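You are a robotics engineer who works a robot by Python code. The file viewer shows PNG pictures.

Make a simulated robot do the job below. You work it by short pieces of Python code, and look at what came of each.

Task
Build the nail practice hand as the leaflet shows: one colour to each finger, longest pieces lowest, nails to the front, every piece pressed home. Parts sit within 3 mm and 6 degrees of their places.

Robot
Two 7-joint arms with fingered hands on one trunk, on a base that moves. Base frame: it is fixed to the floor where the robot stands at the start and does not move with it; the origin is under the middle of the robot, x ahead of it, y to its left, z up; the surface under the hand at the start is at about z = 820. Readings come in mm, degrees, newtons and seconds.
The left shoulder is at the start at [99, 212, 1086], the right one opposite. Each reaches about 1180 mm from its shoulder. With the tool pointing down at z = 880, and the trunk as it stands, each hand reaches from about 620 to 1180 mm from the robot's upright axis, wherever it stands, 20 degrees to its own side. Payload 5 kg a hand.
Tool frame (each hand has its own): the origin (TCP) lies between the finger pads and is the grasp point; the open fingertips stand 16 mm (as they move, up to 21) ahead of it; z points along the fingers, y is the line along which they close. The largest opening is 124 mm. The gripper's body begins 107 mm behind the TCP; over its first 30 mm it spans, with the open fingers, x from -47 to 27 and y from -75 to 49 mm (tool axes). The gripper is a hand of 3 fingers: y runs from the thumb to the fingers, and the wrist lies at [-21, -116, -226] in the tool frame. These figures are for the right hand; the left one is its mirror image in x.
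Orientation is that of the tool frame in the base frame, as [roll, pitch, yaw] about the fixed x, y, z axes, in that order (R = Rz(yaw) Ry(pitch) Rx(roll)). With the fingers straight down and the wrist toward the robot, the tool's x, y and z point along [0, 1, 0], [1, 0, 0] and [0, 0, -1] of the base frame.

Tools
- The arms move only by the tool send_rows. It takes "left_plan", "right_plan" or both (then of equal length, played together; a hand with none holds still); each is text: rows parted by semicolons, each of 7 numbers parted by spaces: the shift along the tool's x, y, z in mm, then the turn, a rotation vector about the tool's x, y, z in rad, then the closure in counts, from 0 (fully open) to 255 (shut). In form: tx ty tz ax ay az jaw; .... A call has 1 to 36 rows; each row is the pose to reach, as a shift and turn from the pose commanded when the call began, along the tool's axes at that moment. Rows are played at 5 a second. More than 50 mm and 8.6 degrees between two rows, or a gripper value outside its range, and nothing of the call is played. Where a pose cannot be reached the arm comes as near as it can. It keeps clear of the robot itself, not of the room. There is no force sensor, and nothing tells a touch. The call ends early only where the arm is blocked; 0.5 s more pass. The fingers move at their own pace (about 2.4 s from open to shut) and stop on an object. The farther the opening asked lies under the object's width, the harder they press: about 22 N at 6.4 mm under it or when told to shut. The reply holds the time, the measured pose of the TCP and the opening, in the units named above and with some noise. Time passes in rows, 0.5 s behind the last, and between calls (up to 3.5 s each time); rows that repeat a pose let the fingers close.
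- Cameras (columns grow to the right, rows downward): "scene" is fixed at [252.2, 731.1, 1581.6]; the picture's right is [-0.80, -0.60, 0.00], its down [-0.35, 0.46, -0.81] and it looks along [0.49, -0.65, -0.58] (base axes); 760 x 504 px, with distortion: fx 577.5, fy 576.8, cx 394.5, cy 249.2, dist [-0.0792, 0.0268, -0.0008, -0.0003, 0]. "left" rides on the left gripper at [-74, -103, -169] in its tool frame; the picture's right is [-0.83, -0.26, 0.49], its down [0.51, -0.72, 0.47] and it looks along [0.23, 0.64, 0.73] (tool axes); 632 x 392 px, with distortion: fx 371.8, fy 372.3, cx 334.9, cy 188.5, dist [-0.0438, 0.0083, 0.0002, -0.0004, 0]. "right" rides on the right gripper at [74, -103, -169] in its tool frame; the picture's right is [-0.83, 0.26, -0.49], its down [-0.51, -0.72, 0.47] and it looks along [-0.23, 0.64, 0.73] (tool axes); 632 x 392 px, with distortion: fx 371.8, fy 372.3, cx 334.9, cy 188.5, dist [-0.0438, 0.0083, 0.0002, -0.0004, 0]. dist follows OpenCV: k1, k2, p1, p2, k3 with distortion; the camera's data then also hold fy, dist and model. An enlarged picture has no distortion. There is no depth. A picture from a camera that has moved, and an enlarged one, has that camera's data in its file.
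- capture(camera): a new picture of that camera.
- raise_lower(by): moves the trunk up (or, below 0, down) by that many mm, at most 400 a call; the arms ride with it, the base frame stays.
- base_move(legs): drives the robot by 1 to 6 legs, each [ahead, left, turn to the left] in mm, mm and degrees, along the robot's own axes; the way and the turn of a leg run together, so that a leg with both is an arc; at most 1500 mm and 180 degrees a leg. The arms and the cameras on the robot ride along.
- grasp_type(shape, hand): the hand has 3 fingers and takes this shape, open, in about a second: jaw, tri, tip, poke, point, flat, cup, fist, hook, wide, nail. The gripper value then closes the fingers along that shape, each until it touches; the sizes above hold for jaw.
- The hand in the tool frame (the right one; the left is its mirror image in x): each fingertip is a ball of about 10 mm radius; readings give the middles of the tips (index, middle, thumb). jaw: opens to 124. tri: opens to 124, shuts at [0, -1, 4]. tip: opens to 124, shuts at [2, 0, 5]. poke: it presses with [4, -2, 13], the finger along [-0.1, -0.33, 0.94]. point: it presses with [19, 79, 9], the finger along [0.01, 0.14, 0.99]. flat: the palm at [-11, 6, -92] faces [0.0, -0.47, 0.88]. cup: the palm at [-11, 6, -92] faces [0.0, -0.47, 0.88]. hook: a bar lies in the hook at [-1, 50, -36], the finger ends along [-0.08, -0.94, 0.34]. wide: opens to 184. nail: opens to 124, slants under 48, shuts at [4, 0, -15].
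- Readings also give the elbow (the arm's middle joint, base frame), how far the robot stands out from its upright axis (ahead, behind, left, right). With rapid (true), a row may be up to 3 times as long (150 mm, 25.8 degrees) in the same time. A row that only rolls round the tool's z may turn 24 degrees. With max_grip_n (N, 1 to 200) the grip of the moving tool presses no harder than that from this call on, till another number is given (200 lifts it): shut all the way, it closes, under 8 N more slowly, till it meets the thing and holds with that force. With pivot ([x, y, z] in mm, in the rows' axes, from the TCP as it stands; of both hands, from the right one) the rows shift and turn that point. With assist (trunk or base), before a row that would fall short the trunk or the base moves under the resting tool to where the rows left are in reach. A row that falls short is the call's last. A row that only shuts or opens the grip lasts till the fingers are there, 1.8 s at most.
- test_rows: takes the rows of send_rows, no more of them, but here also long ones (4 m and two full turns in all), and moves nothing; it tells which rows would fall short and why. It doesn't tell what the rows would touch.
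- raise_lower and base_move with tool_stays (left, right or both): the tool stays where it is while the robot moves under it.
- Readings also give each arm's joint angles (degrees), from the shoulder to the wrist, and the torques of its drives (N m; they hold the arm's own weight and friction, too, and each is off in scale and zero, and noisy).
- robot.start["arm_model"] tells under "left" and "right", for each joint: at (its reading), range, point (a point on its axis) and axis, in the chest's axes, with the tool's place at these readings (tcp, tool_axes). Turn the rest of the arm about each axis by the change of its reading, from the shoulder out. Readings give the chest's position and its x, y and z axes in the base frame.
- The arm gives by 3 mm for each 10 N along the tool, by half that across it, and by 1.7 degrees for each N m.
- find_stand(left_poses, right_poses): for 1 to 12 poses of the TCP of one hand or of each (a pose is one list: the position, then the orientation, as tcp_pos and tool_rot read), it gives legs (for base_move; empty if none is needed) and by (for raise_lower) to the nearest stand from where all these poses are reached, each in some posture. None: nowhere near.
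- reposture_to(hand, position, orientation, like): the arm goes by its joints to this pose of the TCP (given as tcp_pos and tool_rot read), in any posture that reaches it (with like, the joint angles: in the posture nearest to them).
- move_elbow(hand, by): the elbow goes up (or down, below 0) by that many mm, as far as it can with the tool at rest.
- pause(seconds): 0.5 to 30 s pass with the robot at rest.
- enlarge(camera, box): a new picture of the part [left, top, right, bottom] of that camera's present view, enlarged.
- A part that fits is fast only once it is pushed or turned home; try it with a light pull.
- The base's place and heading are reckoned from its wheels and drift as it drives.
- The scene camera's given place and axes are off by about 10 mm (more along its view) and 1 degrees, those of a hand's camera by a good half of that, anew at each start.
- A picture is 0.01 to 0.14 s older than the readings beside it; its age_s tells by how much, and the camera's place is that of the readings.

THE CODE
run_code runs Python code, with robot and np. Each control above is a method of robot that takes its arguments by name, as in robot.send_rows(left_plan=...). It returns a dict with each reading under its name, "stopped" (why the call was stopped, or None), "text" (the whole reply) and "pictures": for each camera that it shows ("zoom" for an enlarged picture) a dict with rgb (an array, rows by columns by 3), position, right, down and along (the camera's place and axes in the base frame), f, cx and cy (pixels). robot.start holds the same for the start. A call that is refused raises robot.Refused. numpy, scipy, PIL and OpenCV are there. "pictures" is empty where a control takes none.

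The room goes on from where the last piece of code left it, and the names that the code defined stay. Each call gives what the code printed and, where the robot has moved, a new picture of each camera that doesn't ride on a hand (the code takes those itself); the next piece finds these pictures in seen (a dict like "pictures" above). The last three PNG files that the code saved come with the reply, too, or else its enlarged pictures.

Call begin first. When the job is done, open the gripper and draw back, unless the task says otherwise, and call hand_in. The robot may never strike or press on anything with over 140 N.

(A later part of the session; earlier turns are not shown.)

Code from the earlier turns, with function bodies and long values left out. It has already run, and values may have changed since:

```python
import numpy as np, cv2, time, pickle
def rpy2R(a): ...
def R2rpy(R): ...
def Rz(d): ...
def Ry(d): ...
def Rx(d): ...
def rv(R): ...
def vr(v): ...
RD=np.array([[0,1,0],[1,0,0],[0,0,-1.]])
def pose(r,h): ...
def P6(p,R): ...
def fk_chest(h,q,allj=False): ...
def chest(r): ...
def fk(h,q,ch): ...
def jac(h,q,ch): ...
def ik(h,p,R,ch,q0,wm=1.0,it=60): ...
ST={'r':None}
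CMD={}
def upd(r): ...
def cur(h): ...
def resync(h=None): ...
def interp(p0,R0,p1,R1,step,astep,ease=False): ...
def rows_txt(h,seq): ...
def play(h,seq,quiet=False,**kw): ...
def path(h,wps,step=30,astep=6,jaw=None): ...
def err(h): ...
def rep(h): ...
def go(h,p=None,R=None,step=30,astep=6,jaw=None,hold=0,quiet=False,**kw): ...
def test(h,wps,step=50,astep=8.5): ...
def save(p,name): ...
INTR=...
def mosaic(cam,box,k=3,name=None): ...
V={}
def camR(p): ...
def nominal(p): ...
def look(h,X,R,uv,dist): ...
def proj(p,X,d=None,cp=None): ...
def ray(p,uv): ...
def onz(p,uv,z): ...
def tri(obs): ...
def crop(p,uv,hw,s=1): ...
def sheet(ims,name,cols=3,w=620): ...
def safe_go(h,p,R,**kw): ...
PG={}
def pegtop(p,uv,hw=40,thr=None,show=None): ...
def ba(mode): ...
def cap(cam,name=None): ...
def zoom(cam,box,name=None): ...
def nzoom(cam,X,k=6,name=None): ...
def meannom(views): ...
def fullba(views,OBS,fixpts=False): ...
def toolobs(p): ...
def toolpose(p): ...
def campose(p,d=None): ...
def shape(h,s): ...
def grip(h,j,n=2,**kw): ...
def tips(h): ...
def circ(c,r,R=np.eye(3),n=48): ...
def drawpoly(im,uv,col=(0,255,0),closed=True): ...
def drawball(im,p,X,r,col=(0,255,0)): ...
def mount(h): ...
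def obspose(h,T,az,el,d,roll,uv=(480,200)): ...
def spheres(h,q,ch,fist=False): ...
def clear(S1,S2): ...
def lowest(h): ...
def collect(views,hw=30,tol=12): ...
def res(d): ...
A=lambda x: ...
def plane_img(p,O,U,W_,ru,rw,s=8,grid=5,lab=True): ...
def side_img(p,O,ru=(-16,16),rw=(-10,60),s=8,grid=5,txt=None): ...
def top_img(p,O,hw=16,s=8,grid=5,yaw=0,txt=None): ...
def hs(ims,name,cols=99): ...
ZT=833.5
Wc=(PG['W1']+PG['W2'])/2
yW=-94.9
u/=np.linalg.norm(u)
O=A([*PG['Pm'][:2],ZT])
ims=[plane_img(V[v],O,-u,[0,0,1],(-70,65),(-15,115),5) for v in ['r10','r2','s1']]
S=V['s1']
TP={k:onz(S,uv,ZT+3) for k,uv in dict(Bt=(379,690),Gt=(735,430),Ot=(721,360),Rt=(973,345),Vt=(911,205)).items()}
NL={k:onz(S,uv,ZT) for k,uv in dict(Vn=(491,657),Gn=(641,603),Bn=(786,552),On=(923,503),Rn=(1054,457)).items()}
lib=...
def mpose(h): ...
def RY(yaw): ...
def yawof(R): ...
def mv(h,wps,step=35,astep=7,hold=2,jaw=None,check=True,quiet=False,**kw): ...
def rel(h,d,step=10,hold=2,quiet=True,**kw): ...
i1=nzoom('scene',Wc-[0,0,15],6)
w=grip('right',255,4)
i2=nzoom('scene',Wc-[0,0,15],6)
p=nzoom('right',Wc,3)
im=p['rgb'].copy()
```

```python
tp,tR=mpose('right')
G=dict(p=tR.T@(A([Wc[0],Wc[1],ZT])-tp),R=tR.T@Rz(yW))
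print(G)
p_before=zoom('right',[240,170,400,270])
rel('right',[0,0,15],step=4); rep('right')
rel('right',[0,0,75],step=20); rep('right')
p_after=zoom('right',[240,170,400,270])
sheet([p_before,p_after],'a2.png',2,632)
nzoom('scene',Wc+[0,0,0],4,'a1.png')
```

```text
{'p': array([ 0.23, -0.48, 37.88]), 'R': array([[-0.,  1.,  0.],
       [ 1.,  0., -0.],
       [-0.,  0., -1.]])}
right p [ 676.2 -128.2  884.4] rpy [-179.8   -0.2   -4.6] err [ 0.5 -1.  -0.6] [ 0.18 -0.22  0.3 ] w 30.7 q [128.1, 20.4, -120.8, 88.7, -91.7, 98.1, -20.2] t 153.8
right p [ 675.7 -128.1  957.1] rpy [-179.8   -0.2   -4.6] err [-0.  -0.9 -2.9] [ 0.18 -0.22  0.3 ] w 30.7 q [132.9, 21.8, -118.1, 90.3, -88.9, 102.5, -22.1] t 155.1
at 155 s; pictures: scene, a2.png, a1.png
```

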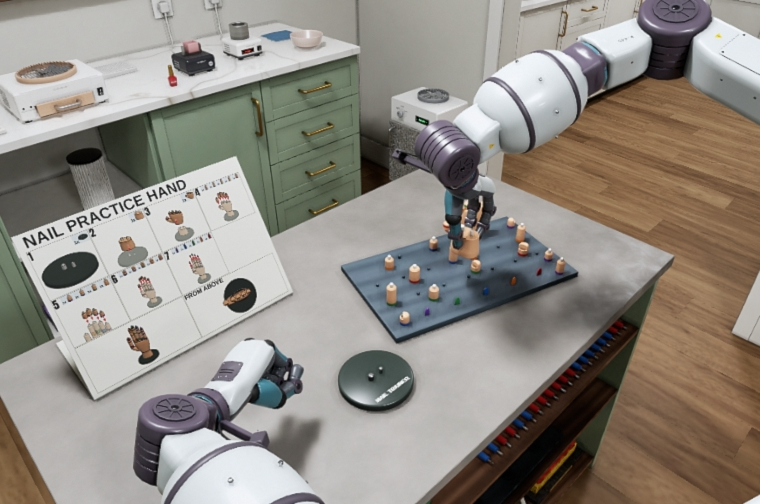

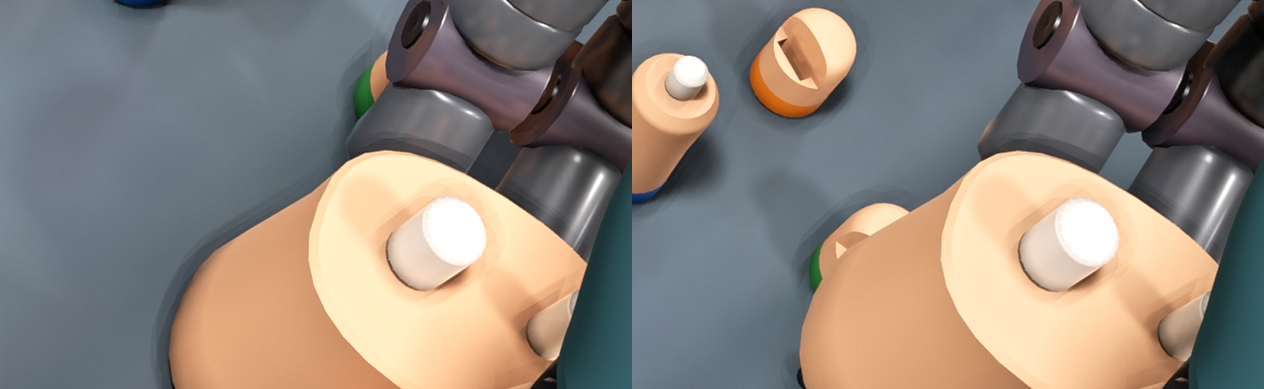

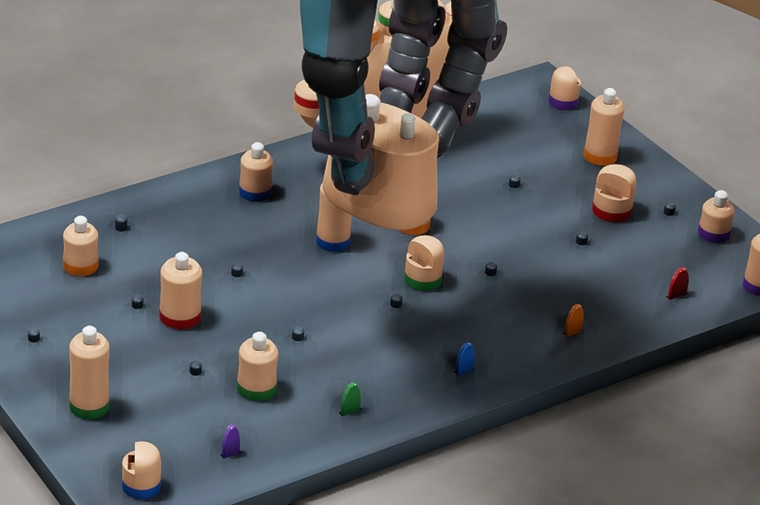

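```python
Bc=(PG['B1']+PG['B2'])/2; yB=-9.6
mv('right',[([675,-100,1000],None),([Bc[0],120,1000],RY(yB))])
mv('right',[([Bc[0],150,985],Rz(yB)@Rx(55)@RD)])
tp,tR=mpose('right'); Xb=tp+tR@G['p']; Rb=tR@G['R']
p=nzoom('left',Xb,3,'a1.png')
save(plane_img(p,Xb,Rb@[0,1,0],Rb@[1,0,0],(-35,35),(-25,25),14),'a2.png')
```

```text
right p [ 666.5  118.5 1000.8] rpy [-179.9   -0.2   80.4] err [ 0.55 -1.5   0.8 ] [0.21 0.07 0.  ] w 30.7 q [137.2, 12.7, -114.3, 100.7, -112.4, 72.4, -76.2] t 159.0
right p [666.7 150.8 986.4] rpy [-179.8  -55.    80.4] err [0.75 0.8  1.4 ] [0.02 0.11 0.16] w 30.1 q [112.3, 33.3, -101.0, 112.3, -161.0, 42.9, -36.6] t 161.3
at 161 s; pictures: scene, a1.png, a2.png
```

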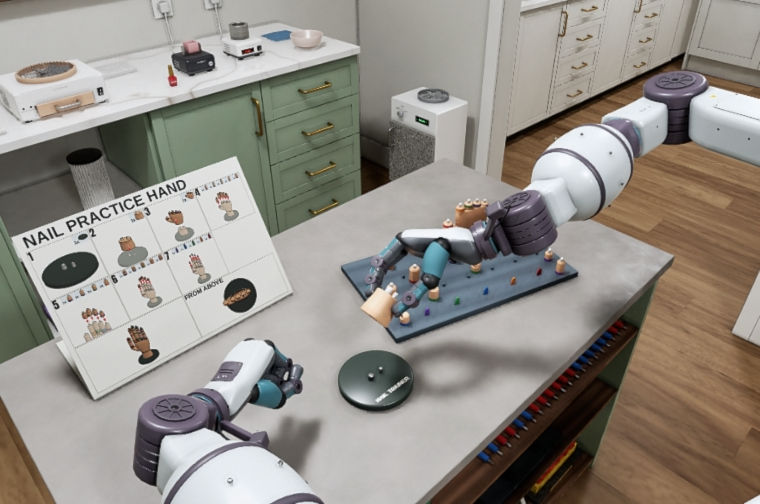

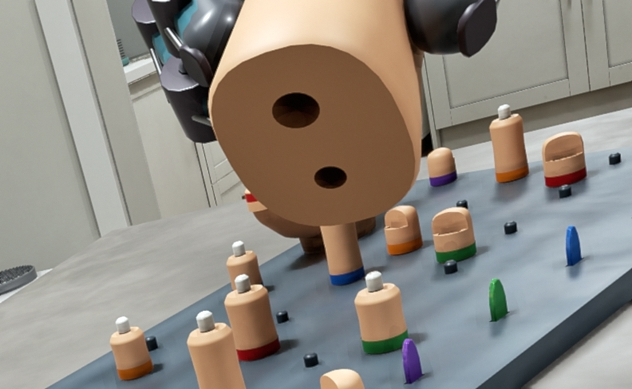

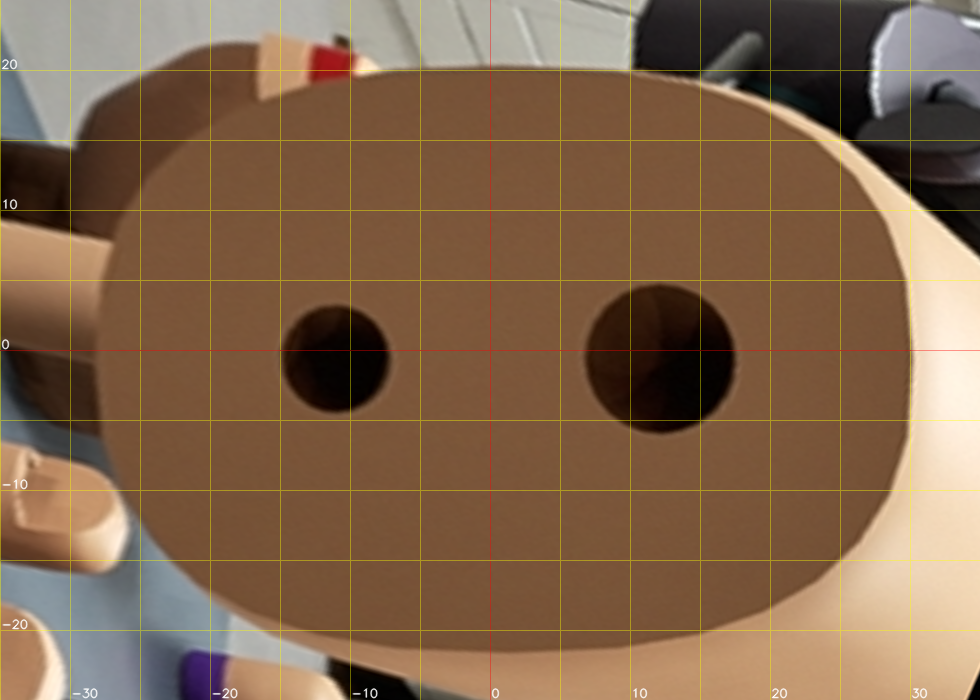

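```python
def sell(a,b,z,n=2.6,m=64):
    t=np.linspace(0,2*np.pi,m,endpoint=False)
    return np.c_[b*np.sign(np.cos(t))*np.abs(np.cos(t))**(2/n),a*np.sign(np.sin(t))*np.abs(np.sin(t))**(2/n),z+0*t]
def tool_for(X,Rp,G):
    R=Rp@G['R'].T; return A(X)-R@G['p'],R
mv('right',[([Bc[0],150,985],RY(yB))],quiet=True)
pt,Rt=tool_for([Bc[0],Bc[1],853],Rz(yB),G)
mv('right',[(pt+[0,0,40],Rt)],quiet=True)
mv('right',[(pt,Rt)],step=8)
def wrist_views(X,Rp,name):
    ims=[]
    for cam,k in [('left',4),('scene',6),('right',3)]:
        p=nzoom(cam,X+[0,0,15],k); im=cv2.resize(p['rgb'],None,fx=1.3,fy=1.3,interpolation=cv2.INTER_CUBIC); f=lambda P:(proj(p,P)+.5)*1.3-.5
        drawpoly(im,f(X+sell(29,21,0)@Rp.T)); drawpoly(im,f(X+sell(27,19,44)@Rp.T))
        for y,r_ in [(11.5,3.5),(-11.5,2)]: drawpoly(im,f(X+circ([0,y,56.3],r_)@Rp.T))
        for k_,r_ in [('B1',3.5),('B2',2)]: drawpoly(im,f(circ(PG[k_],r_)),(255,0,0)); drawpoly(im,f(circ(PG[k_]-[0,0,12.6],r_+1.5)),(255,0,0))
        ims.append(im)
    sheet(ims,name,2,900)
tp,tR=mpose('right'); Xb=tp+tR@G['p']; Rb=tR@G['R']; print(Xb-Bc,R2rpy(Rb))
wrist_views(Xb,Rb,'a1.png')
```

```text
right p [667.3 183.9 890.2] rpy [179.9  -0.1  80.6] err [ 0.82  0.26 -0.68] [ 0.   -0.26 -0.05] w 29.7 q [128.3, 3.6, -117.4, 92.6, -118.9, 70.8, -70.6] t 166.6
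[ 0.6  -0.17  4.49] [ 0.04 -0.28 -9.72]
at 167 s; pictures: scene, a1.png
```

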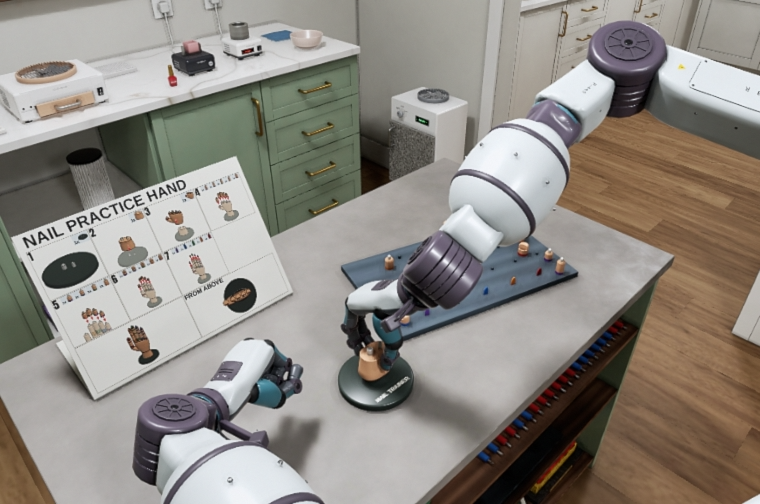

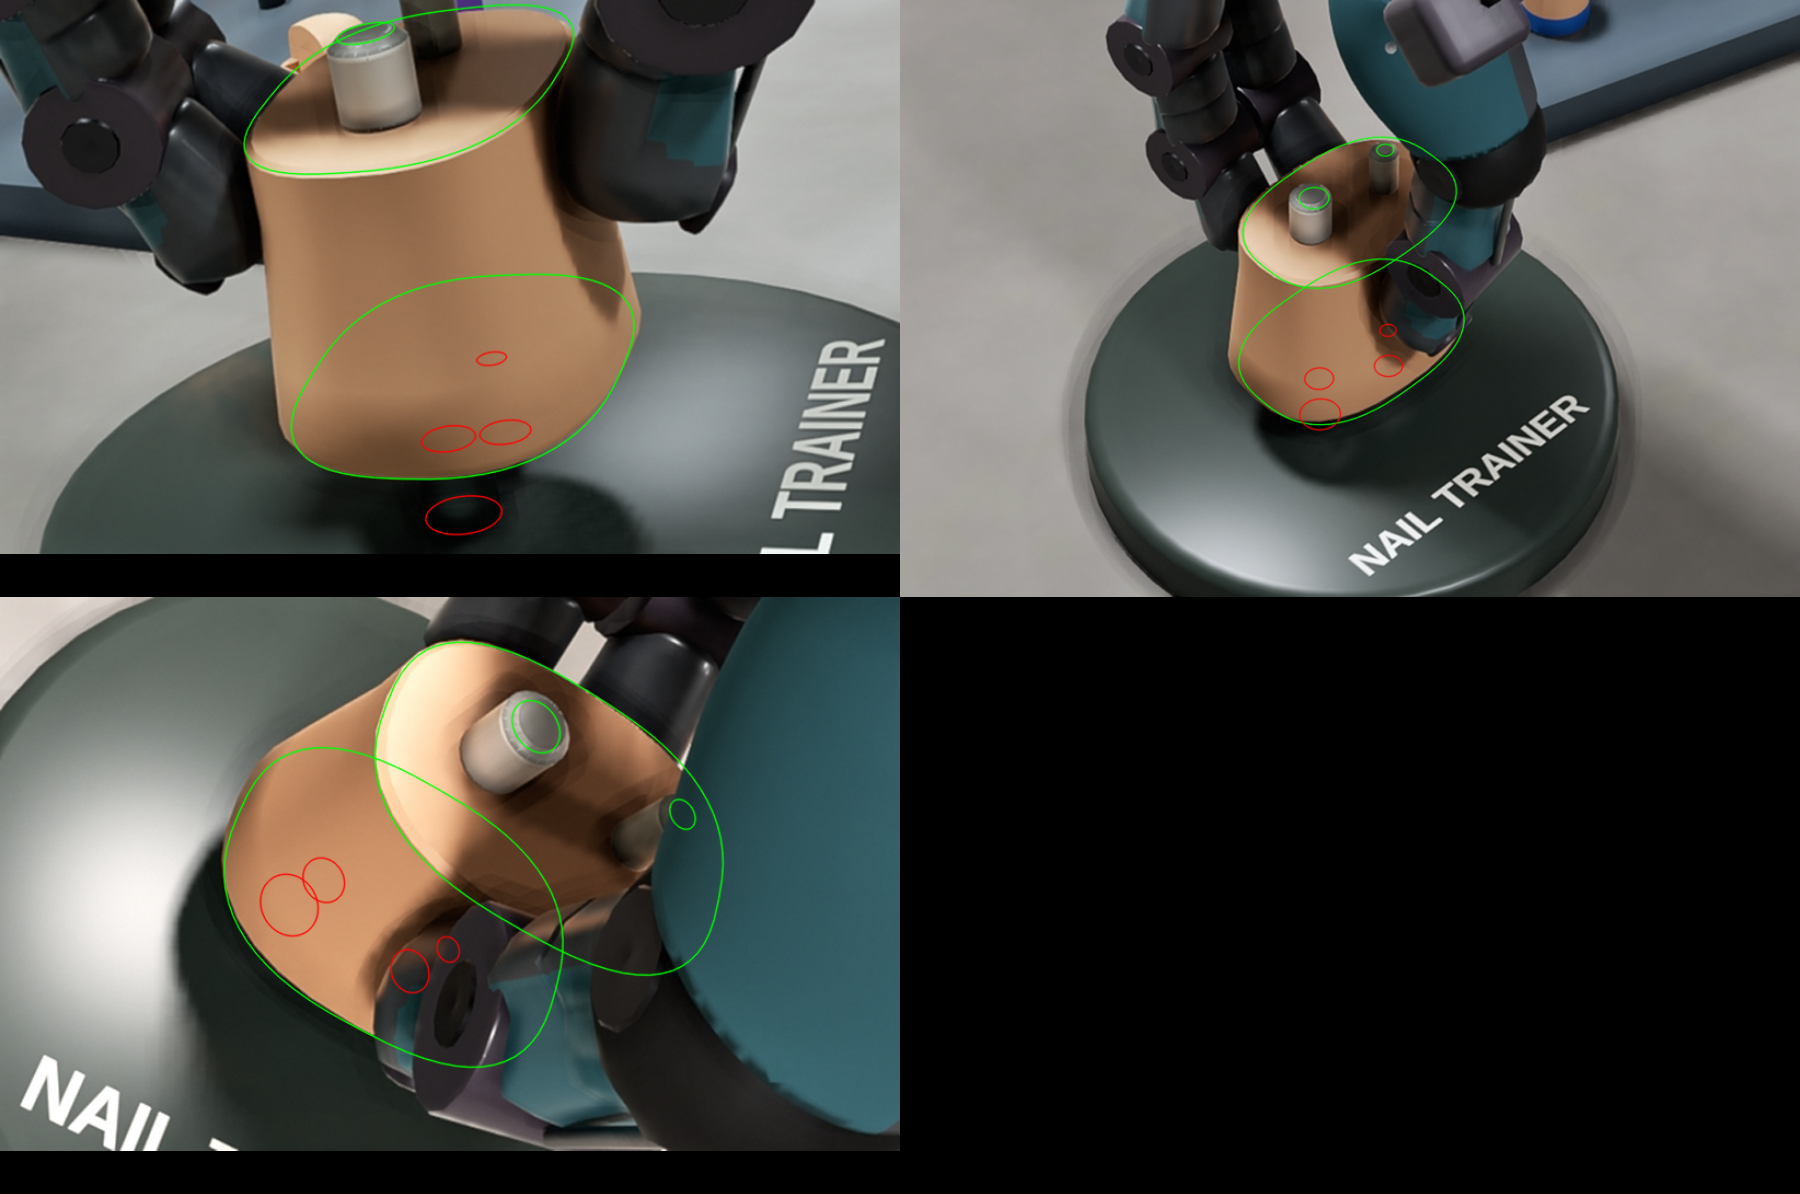

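```python
def force(h):
    r=ST['r']; p,R,Jm,_=jac(h,r[h+'_joint angles'],chest(r)); return Jm,A(r[h+'_joint torques'])
def fest(h,t0):
    Jm,t=force(h); w=1/A([.5,.5,.4,.4,.15,.15,.15]); 
    return -np.linalg.lstsq(Jm[:3].T*w[:,None]/1000,(t-t0)*w,rcond=None)[0]
def report(G,Xt,t0=None):
    tp,tR=mpose('right'); Xb=tp+tR@G['p']
    print('cmd-bottom',CMD['right'][0]+CMD['right'][1]@G['p']-Xt,'meas',Xb-Xt,'err',tp-CMD['right'][0],'F',fest('right',t0) if t0 is not None else '', 'w',ST['r']['right_grip_width'])
    return Xb,tR@G['R']
Xt=A([Bc[0],Bc[1],836.2])
rel('right',[-0.8,0,-2],step=2); t0=force('right')[1]; report(G,Xt,t0)
for i in range(4):
    rel('right',[0,0,-3],step=1.5); Xb,Rb=report(G,Xt,t0)
    if (mpose('right')[0]-CMD['right'][0])[2]>2.2: break
wrist_views(Xb,Rb,'a1.png')
```

```text
cmd-bottom [-0.8  0.  14.8] meas [-0.11  0.14 16.31] err [0.49 0.12 1.52] F [-0. -0. -0.] w 29.6
cmd-bottom [-0.8  0.  11.8] meas [-0.37  0.77 12.03] err [0.25 0.75 0.23] F [ 1.04  0.27 -1.18] w 29.6
cmd-bottom [-0.8  0.   8.8] meas [-0.23 -0.9   8.78] err [ 0.31 -0.93 -0.02] F [ 2.85  0.53 -1.24] w 29.8
cmd-bottom [-0.8  0.   5.8] meas [-0.16 -1.19  5.61] err [ 0.38 -1.23 -0.19] F [ 2.9   1.56 -1.43] w 30.6
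cmd-bottom [-0.8  0.   2.8] meas [-0.5  -0.72  2.81] err [ 0.09 -0.71  0.01] F [ 3.07  0.11 -0.09] w 31.0
at 171 s; pictures: scene, a1.png
```

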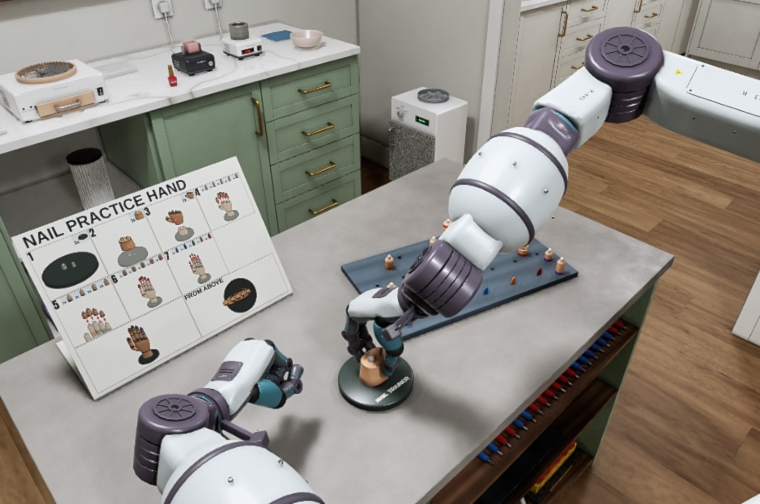

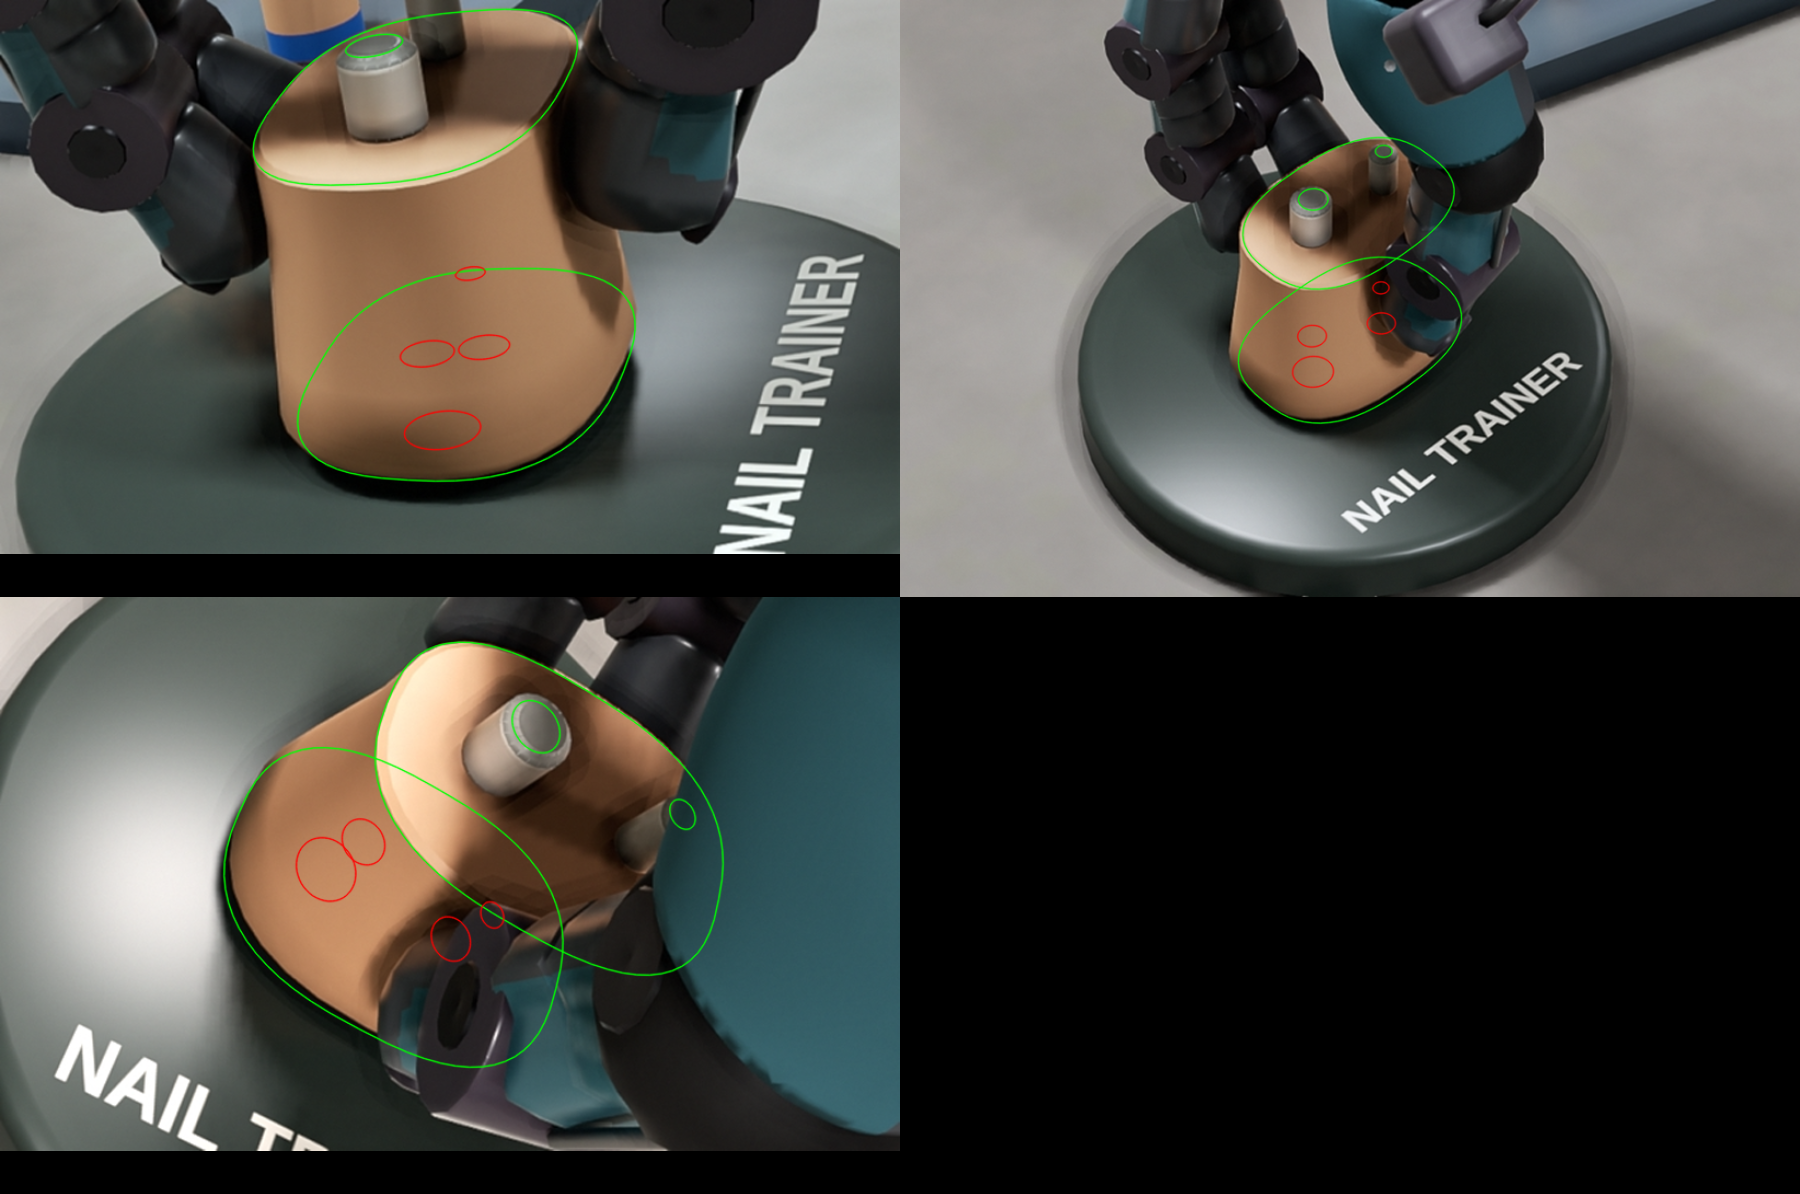

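```python
def track(p1,p2,X,hw=25):
    u1=proj(p1,X); u2=proj(p2,X)
    a=cv2.cvtColor(crop(p1,u1,hw,2),cv2.COLOR_RGB2GRAY); b=cv2.cvtColor(crop(p2,u2,hw*2.5,2),cv2.COLOR_RGB2GRAY)
    m=cv2.matchTemplate(b,a,cv2.TM_CCOEFF_NORMED); _,mx,_,loc=cv2.minMaxLoc(m)
    d=(A(loc)-(m.shape[0]-1)/2)/2
    dz=proj(p2,A(X)+[0,0,1])-u2; dx=np.array([-dz[1],dz[0]])
    return round(float(d@dz/(dz@dz)),2), round(float(d@dx/(dz@dz)),2), round(mx,2)
Xp=A([*PG['B1'][:2],892]); ref=nzoom('left',Xp,4)
for i in range(6):
    rel('right',[0,0,-1.5],step=1); Xb,Rb=report(G,Xt,t0)
    print('     peg moved',track(ref,nzoom('left',Xp,4),Xp,35))
wrist_views(Xb,Rb,'a1.png')
```

```text
cmd-bottom [-0.8  0.   1.3] meas [-0.32 -0.71  2.75] err [ 0.27 -0.7   1.45] F [ 3.13  0.86 -1.27] w 31.0
     peg moved (-0.16, -0.24, 0.99)
cmd-bottom [-0.8  0.  -0.2] meas [-0.38 -0.45  0.08] err [ 0.25 -0.46  0.29] F [ 1.86  0.33 -1.49] w 30.6
     peg moved (-2.09, -0.31, 0.97)
cmd-bottom [-0.8  0.  -1.7] meas [-1.5  -0.27 -0.78] err [-0.93 -0.23  0.92] F [4.07 0.38 0.46] w 30.5
     peg moved (-3.55, -0.19, 0.92)
cmd-bottom [-0.8  0.  -3.2] meas [-1.42 -0.32 -0.96] err [-0.79 -0.3   2.24] F [2.73 0.55 1.25] w 30.7
     peg moved (-3.5, -0.49, 0.92)
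cmd-bottom [-0.8  0.  -4.7] meas [-0.89  0.2  -1.3 ] err [-0.26  0.15  3.4 ] F [6.39 0.05 2.65] w 30.3
     peg moved (-2.82, -0.26, 0.91)
cmd-bottom [-0.8  0.  -6.2] meas [-0.84  0.34 -1.42] err [-0.23  0.26  4.78] F [ 5.47 -1.11  4.73] w 30.3
     peg moved (-2.81, -0.36, 0.91)
at 177 s; pictures: scene, a1.png
```

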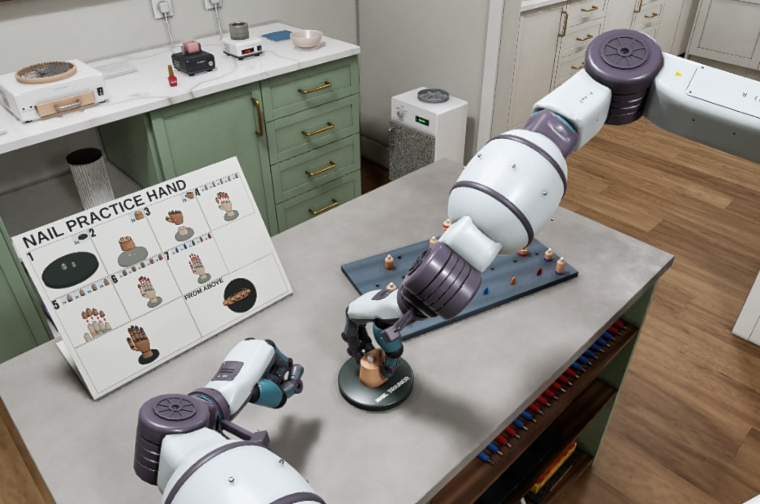

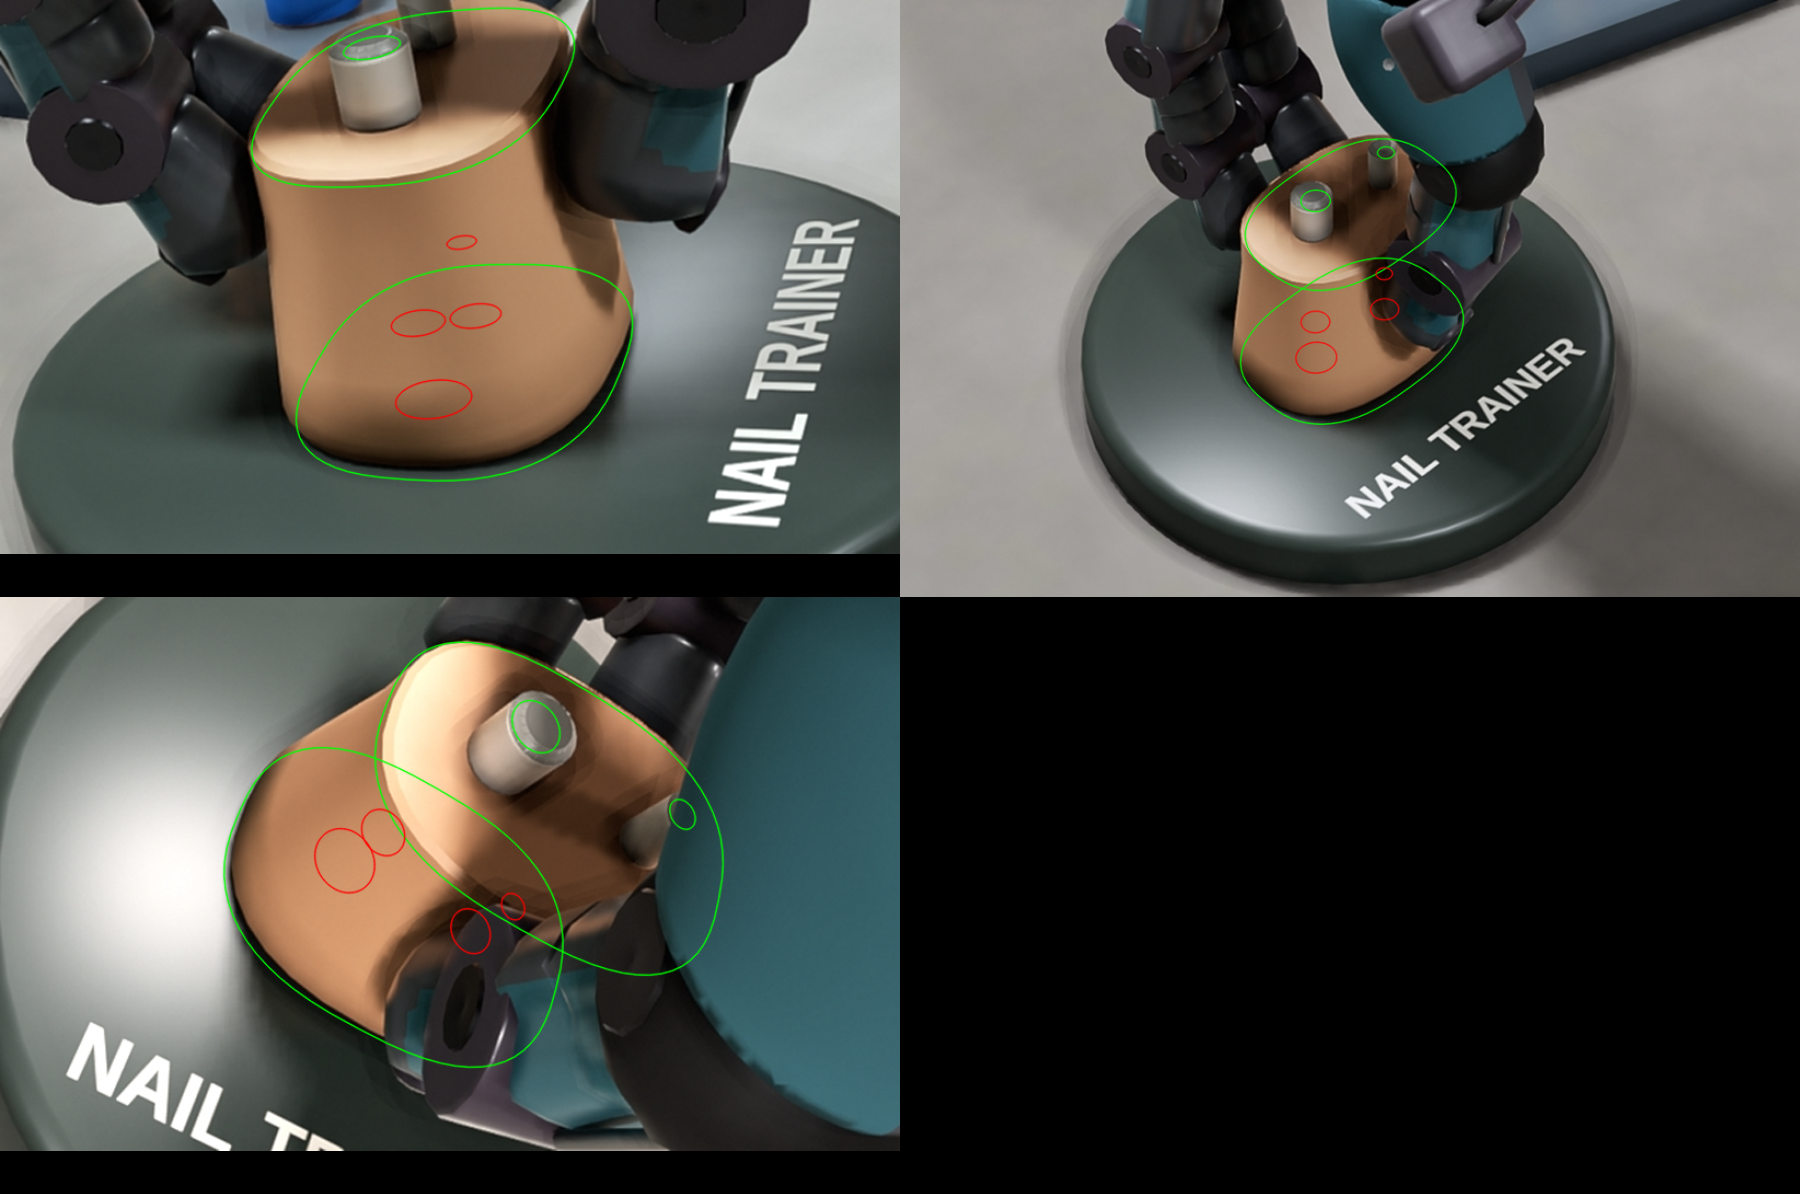

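```python
lib = r'''
def same(p): return zoom(p['cam'],p['box'])
def nzoom(cam,X,k=6,name=None):
    f,fy,cx,cy,W,H=INTR[cam]
    p=cap(cam); u,v=proj(p,X); tw,th=W/k,H/k
    l=min(max(0,u-tw/2),W-tw); t=min(max(0,v-th/2),H-th)
    z=zoom(cam,[l,t,l+tw,t+th],name); z['box']=[l,t,l+tw,t+th]
    return z
def track(p1,p2,X,hw=25):
    u1=proj(p1,X)
    g=lambda a: cv2.GaussianBlur(a.astype(np.float32),(0,0),1.5)
    a=g(crop(p1,u1,hw,3)); b=g(crop(p2,u1,hw*2.5 if hw%2==0 else hw*3,3))
    m=cv2.matchTemplate(b,a,cv2.TM_CCOEFF_NORMED); _,mx,_,loc=cv2.minMaxLoc(m)
    d=(A(loc)-(m.shape[0]-1)/2)/3
    dz=proj(p1,A(X)+[0,0,1])-u1; dx=np.array([-dz[1],dz[0]])
    return round(float(d@dz/(dz@dz)),2), round(float(d@dx/(dz@dz)),2), round(mx,2)
'''
open('lib11.py','w').write(lib); exec(lib)
XL=A([Bc[0]-48,Bc[1]+30,836]); Xp=A([*PG['B1'][:2],888])
ref=nzoom('scene',A([Bc[0],Bc[1],860]),6)
for dz in [-1.5,-1.5,4,3,2,1.5,1.5,1.5]:
    rel('right',[0,0,dz],step=1.5); Xb,Rb=report(G,Xt,t0); z=same(ref)
    print('     peg',track(ref,z,Xp,18),'label',track(ref,z,XL,24))
save(z,'a1.png')
```

```text
cmd-bottom [-0.8  0.  -7.7] meas [ 0.02  0.46 -0.99] err [0.63 0.37 6.71] F [4.7  0.17 5.72] w 30.7
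     peg (0.0, 0.0, 1.0) label (0.0, 0.0, 1.0)
cmd-bottom [-0.8  0.  -9.2] meas [ 0.2   0.25 -0.67] err [0.81 0.17 8.53] F [5.11 0.78 8.07] w 31.1
     peg (0.0, 0.0, 1.0) label (0.0, 0.0, 1.0)
cmd-bottom [-0.8  0.  -5.2] meas [-0.27  0.05 -0.41] err [ 0.43 -0.01  4.8 ] F [8.65 1.57 1.98] w 31.1
     peg (0.0, 0.0, 0.99) label (0.0, 0.0, 1.0)
cmd-bottom [-0.8  0.  -2.2] meas [-0.41 -0.12 -0.17] err [ 0.37 -0.15  2.03] F [ 2.36 -0.22  0.68] w 31.1
     peg (0.0, 0.0, 0.99) label (0.0, 0.0, 1.0)
cmd-bottom [-0.8  0.  -0.2] meas [-0.4   0.01 -0.21] err [ 0.37 -0.02 -0.01] F [ 3.76 -1.   -0.52] w 31.1
     peg (0.0, 0.0, 1.0) label (0.0, 0.0, 1.0)
cmd-bottom [-0.8  0.   1.3] meas [-0.51 -0.06 -0.02] err [ 0.31 -0.05 -1.32] F [ 3.15 -1.12 -2.39] w 30.7
     peg (0.0, 0.0, 1.0) label (0.0, 0.0, 1.0)
cmd-bottom [-0.8  0.   2.8] meas [-0.74 -0.03 -0.07] err [ 0.1  -0.02 -2.87] F [ 2.07 -1.25 -3.83] w 30.9
     peg (0.0, 0.0, 1.0) label (0.0, 0.0, 1.0)
cmd-bottom [-0.8  0.   4.3] meas [-1.02 -0.16 -0.21] err [-0.17 -0.21 -4.52] F [-0.74 -0.86 -7.73] w 30.2
     peg (-0.01, 0.53, 0.99) label (-0.28, -0.0, 1.0)
at 184 s; pictures: scene, a1.png
```

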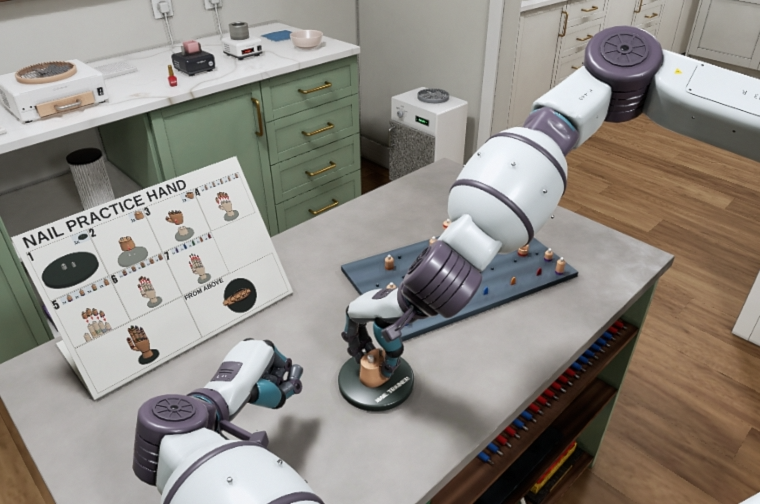

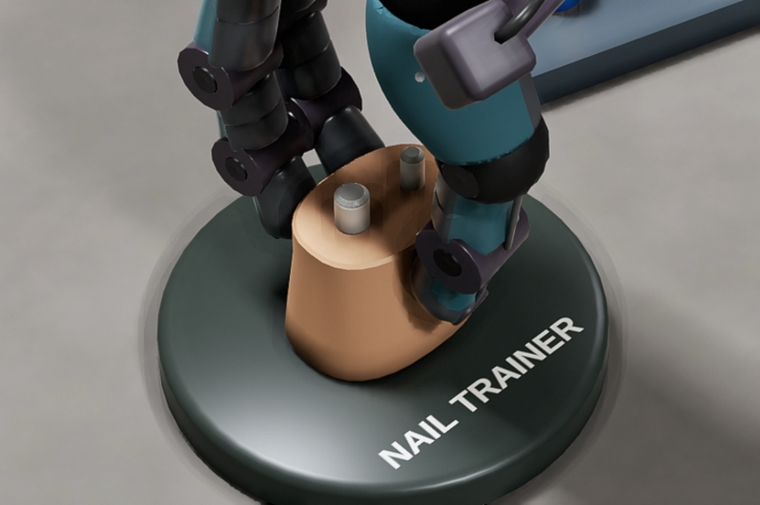

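```python
rel('right',[0,0,-5.3],step=1.5); report(G,Xt,t0)
print(grip('right',140,4))
rel('right',[0,0,30],step=8); rel('right',[0,0,100],step=30)
z=same(ref); print('peg',track(ref,z,Xp,18),'label',track(ref,z,XL,24))
mv('right',[([650,60,1020],None)])
Z={c:nzoom(c,[Bc[0],Bc[1],885],k) for c,k in [('scene',6),('left',5),('right',6)]}
for k,k2 in [('B1','T1'),('B2','T2')]:
    X=A([*PG[k][:2],892]); ob=[(z,pegtop(z,proj(z,X),50)) for z in Z.values()]; print([o[1] for o in ob]); ob=[o for o in ob if o[1] is not None]
    if len(ob)>1: PG[k2],e=tri(ob); print(k2,PG[k2],e)
sheet(list(Z.values()),'a1.png',3,632)
```

```text
cmd-bottom [-0.8  0.  -1. ] meas [-0.96  0.02 -0.62] err [-0.14 -0.02  0.38] F [ 0.2  -1.47 -2.68] w 30.3
55.0
peg (5.88, 2.39, 0.67) label (-0.28, -0.0, 0.98)
right p [ 649.5   58.7 1020.3] rpy [-179.8   -0.1   80.6] err [-0.5 -1.3  0.3] [ 0.05  0.04 -0.05] w 55.0 q [140.9, 20.1, -114.8, 108.0, -112.3, 72.5, -77.3] t 191.2
[array([350.46, 253.91]), array([294.25, 183.75]), None]
T1 [666.57 196.48 893.25] [0.6501573672095939, 0.6501573672095556]
[array([411.36, 213.7 ]), array([340.35, 120.81]), array([411.  , 235.07])]
T2 [662.58 171.86 891.81] [1.3322814219856616, 0.5945334493205274, 0.8197904168268232]
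at 191 s; pictures: scene, a1.png
```

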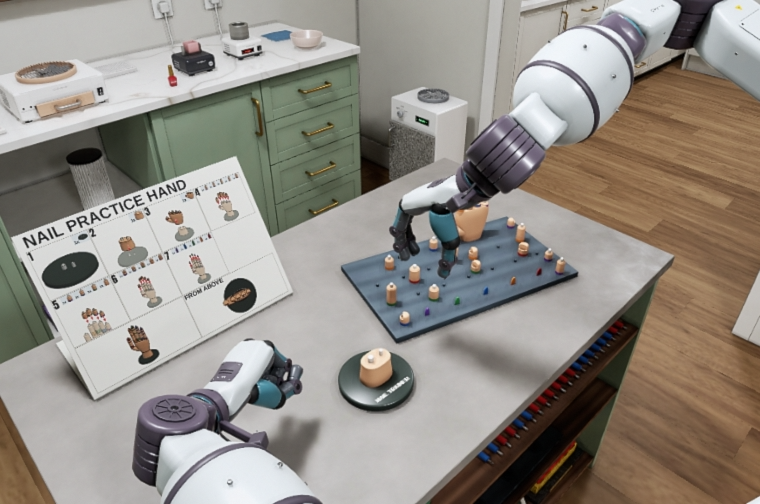

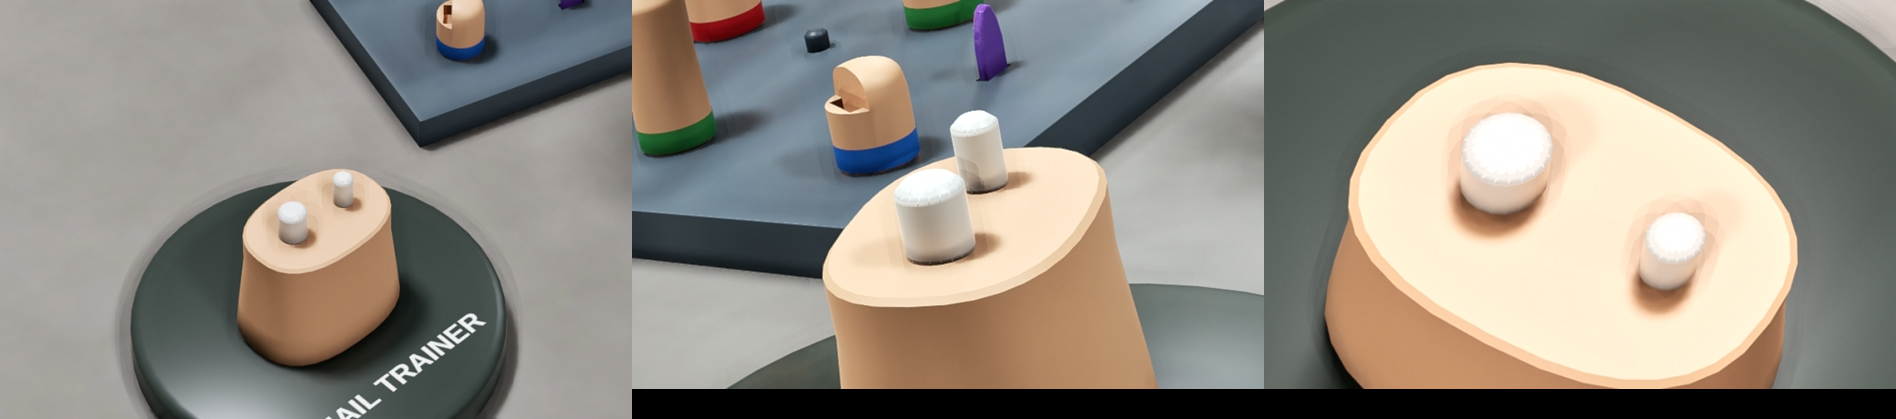

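```python
yP=-26.43; u=Rz(yP)@[0,1,0]
Pc=PG['Pm']-11.3*u; Pc[2]=ZT
ims=[]
for v in ['r10','r9','r4','r8','l1','s1']:
    p=dict(V[v]); im=p['rgb'].copy(); drawpoly(im,proj(p,Pc+sell(27,19,0.3)@Rz(yP).T)); drawpoly(im,proj(p,Pc+sell(43,10,84)@Rz(yP).T),(255,0,0)); p['rgb']=im
    ims.append(crop(p,proj(p,Pc+[0,0,40]),170,1.8))
hs(ims,'a1.png',3)
PALM={k:Rz(yP).T@(PG[k]-Pc) for k in ['Pt','Pi','Pm','Pr','Pl']}; print(PALM)
```

```text
{'Pt': array([ 0.05, 63.87, 65.88]), 'Pi': array([ 0.04, 33.73, 99.82]), 'Pm': array([ -0.  ,  11.3 , 103.94]), 'Pr': array([ -0.05, -11.61, 100.02]), 'Pl': array([  0.04, -33.64,  92.95])}
at 191 s; pictures: a1.png
```

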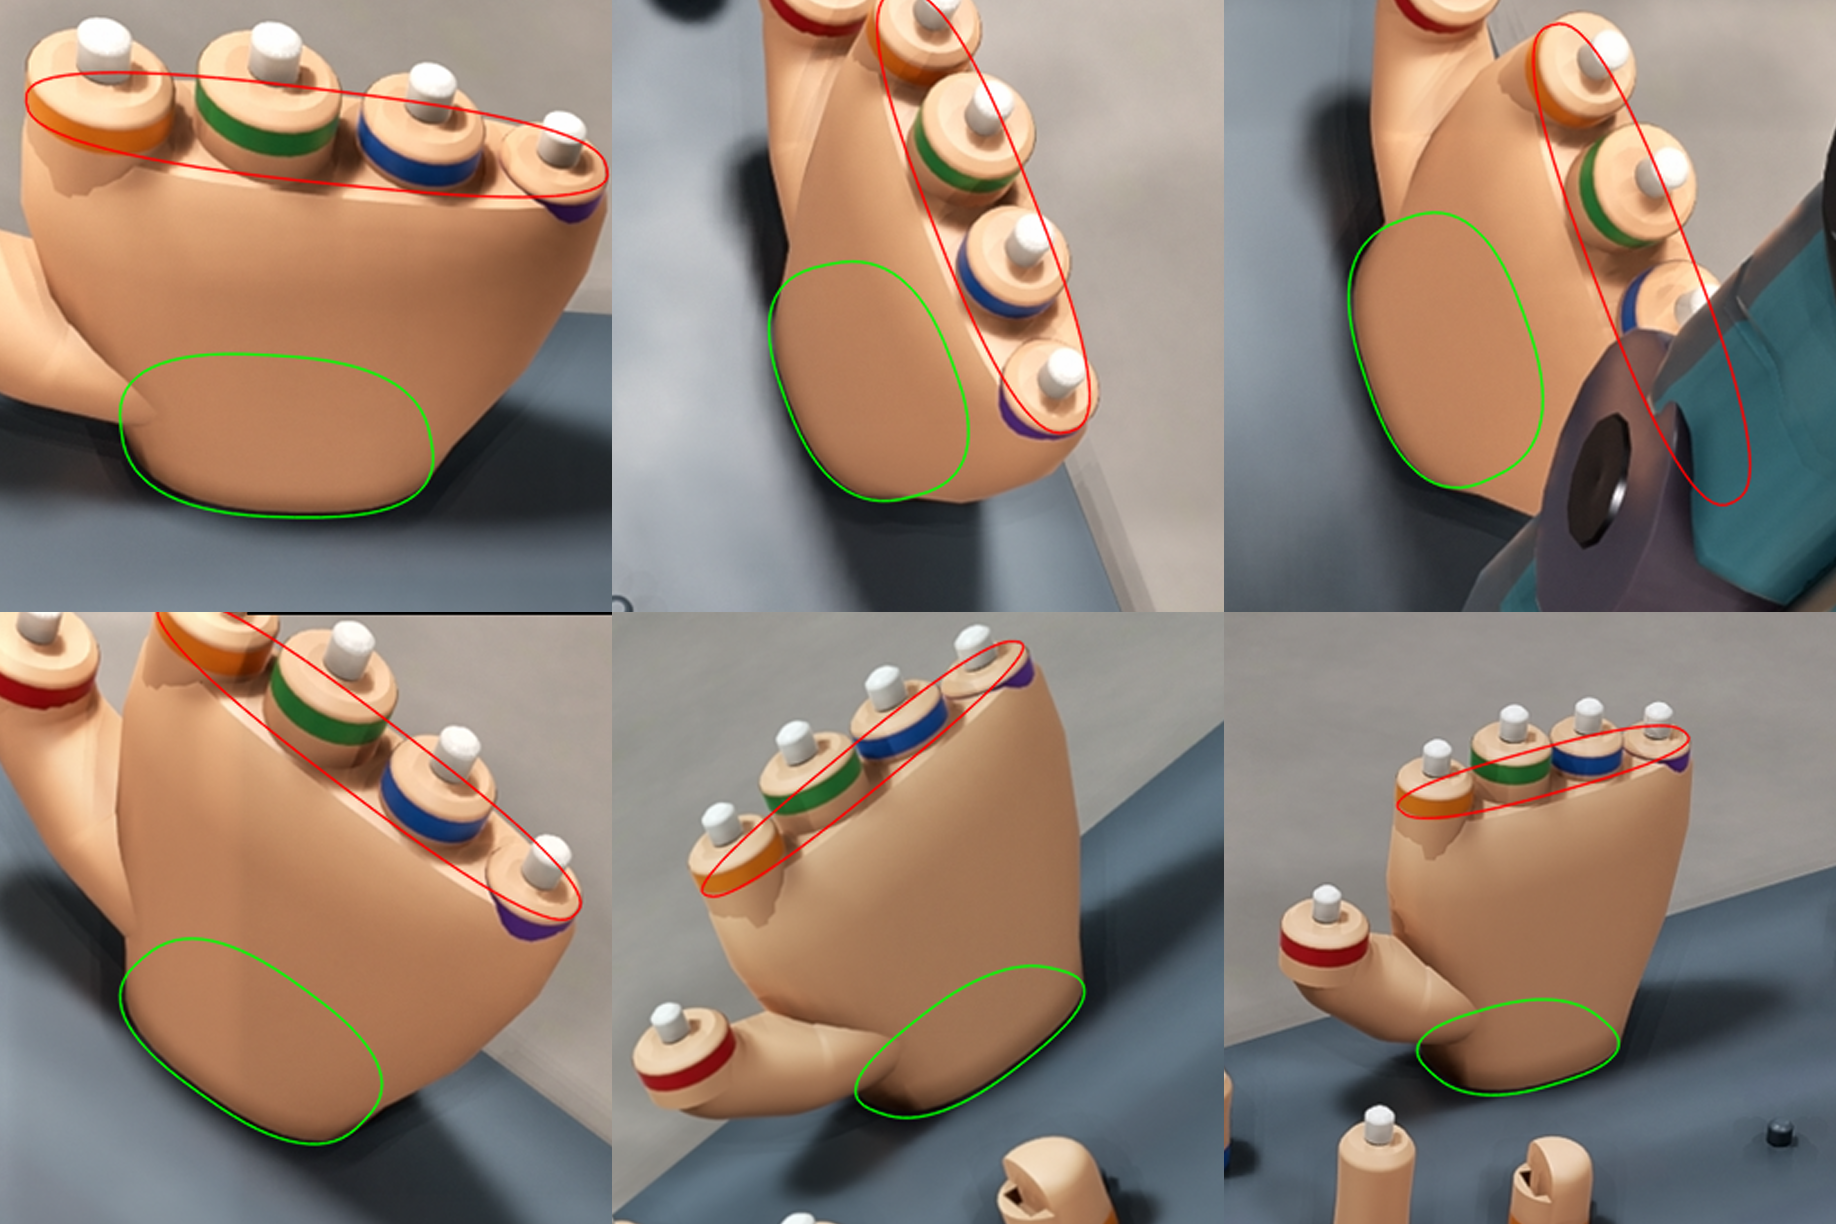

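```python
mv('right',[([700,-150,1050],RY(yP)),([Pc[0],Pc[1],1020],None)],quiet=True)
mv('right',[([Pc[0],Pc[1],960],None)],step=20)
e=mpose('right')[0]-CMD['right'][0]; print(e)
mv('right',[([Pc[0]-e[0],Pc[1]-e[1],905],None)],step=10)
print(mpose('right')[0]-Pc)
ref=nzoom('scene',Pc+[0,0,60],6)
w=grip('right',255,4); print(w,tips('right').tolist()); rep('right')
z=same(ref); print('thumb peg',track(ref,z,PG['Pt'],14),'foot',track(ref,z,Pc+[-15,0,3],30))
sheet([ref,z],'a1.png',2,760)
p=nzoom('right',Pc+[0,10,60],2); im=p['rgb'].copy()
for k in PALM: drawpoly(im,proj(p,circ(PG[k],2)))
drawpoly(im,proj(p,Pc+sell(26.3,18.3,0.3)@Rz(yP).T))
save(im,'a2.png')
```

```text
right p [ 755.5 -296.6  961.3] rpy [180.   -0.1  63.7] err [ 1.65 -0.04  1.3 ] [ 0.09 -0.04  0.13] w 55.0 q [138.2, 46.9, -124.4, 99.7, -118.9, 63.3, -90.5] t 195.3
[ 1.04 -0.1   1.35]
right p [ 753.6 -296.   905.7] rpy [180.   -0.1  63.7] err [0.8  0.46 0.7 ] [ 0.09 -0.04  0.13] w 54.8 q [132.6, 46.9, -122.8, 98.9, -123.8, 62.2, -87.8] t 197.2
[-0.4   0.63 72.37]
22.0 [[11.6, 19.9, 5.6], [-12.1, 20.3, 3.1], [0.8, -19.9, 2.7]]
right p [ 753.1 -295.7  906. ] rpy [180.   -0.1  63.7] err [0.3  0.76 1.  ] [ 0.09 -0.04  0.13] w 22.0 q [132.5, 46.9, -122.8, 98.9, -123.9, 62.2, -87.8] t 199.6
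thumb peg (-0.28, 0.32, 1.0) foot (-0.11, 0.49, 1.0)
at 200 s; pictures: scene, a1.png, a2.png
```

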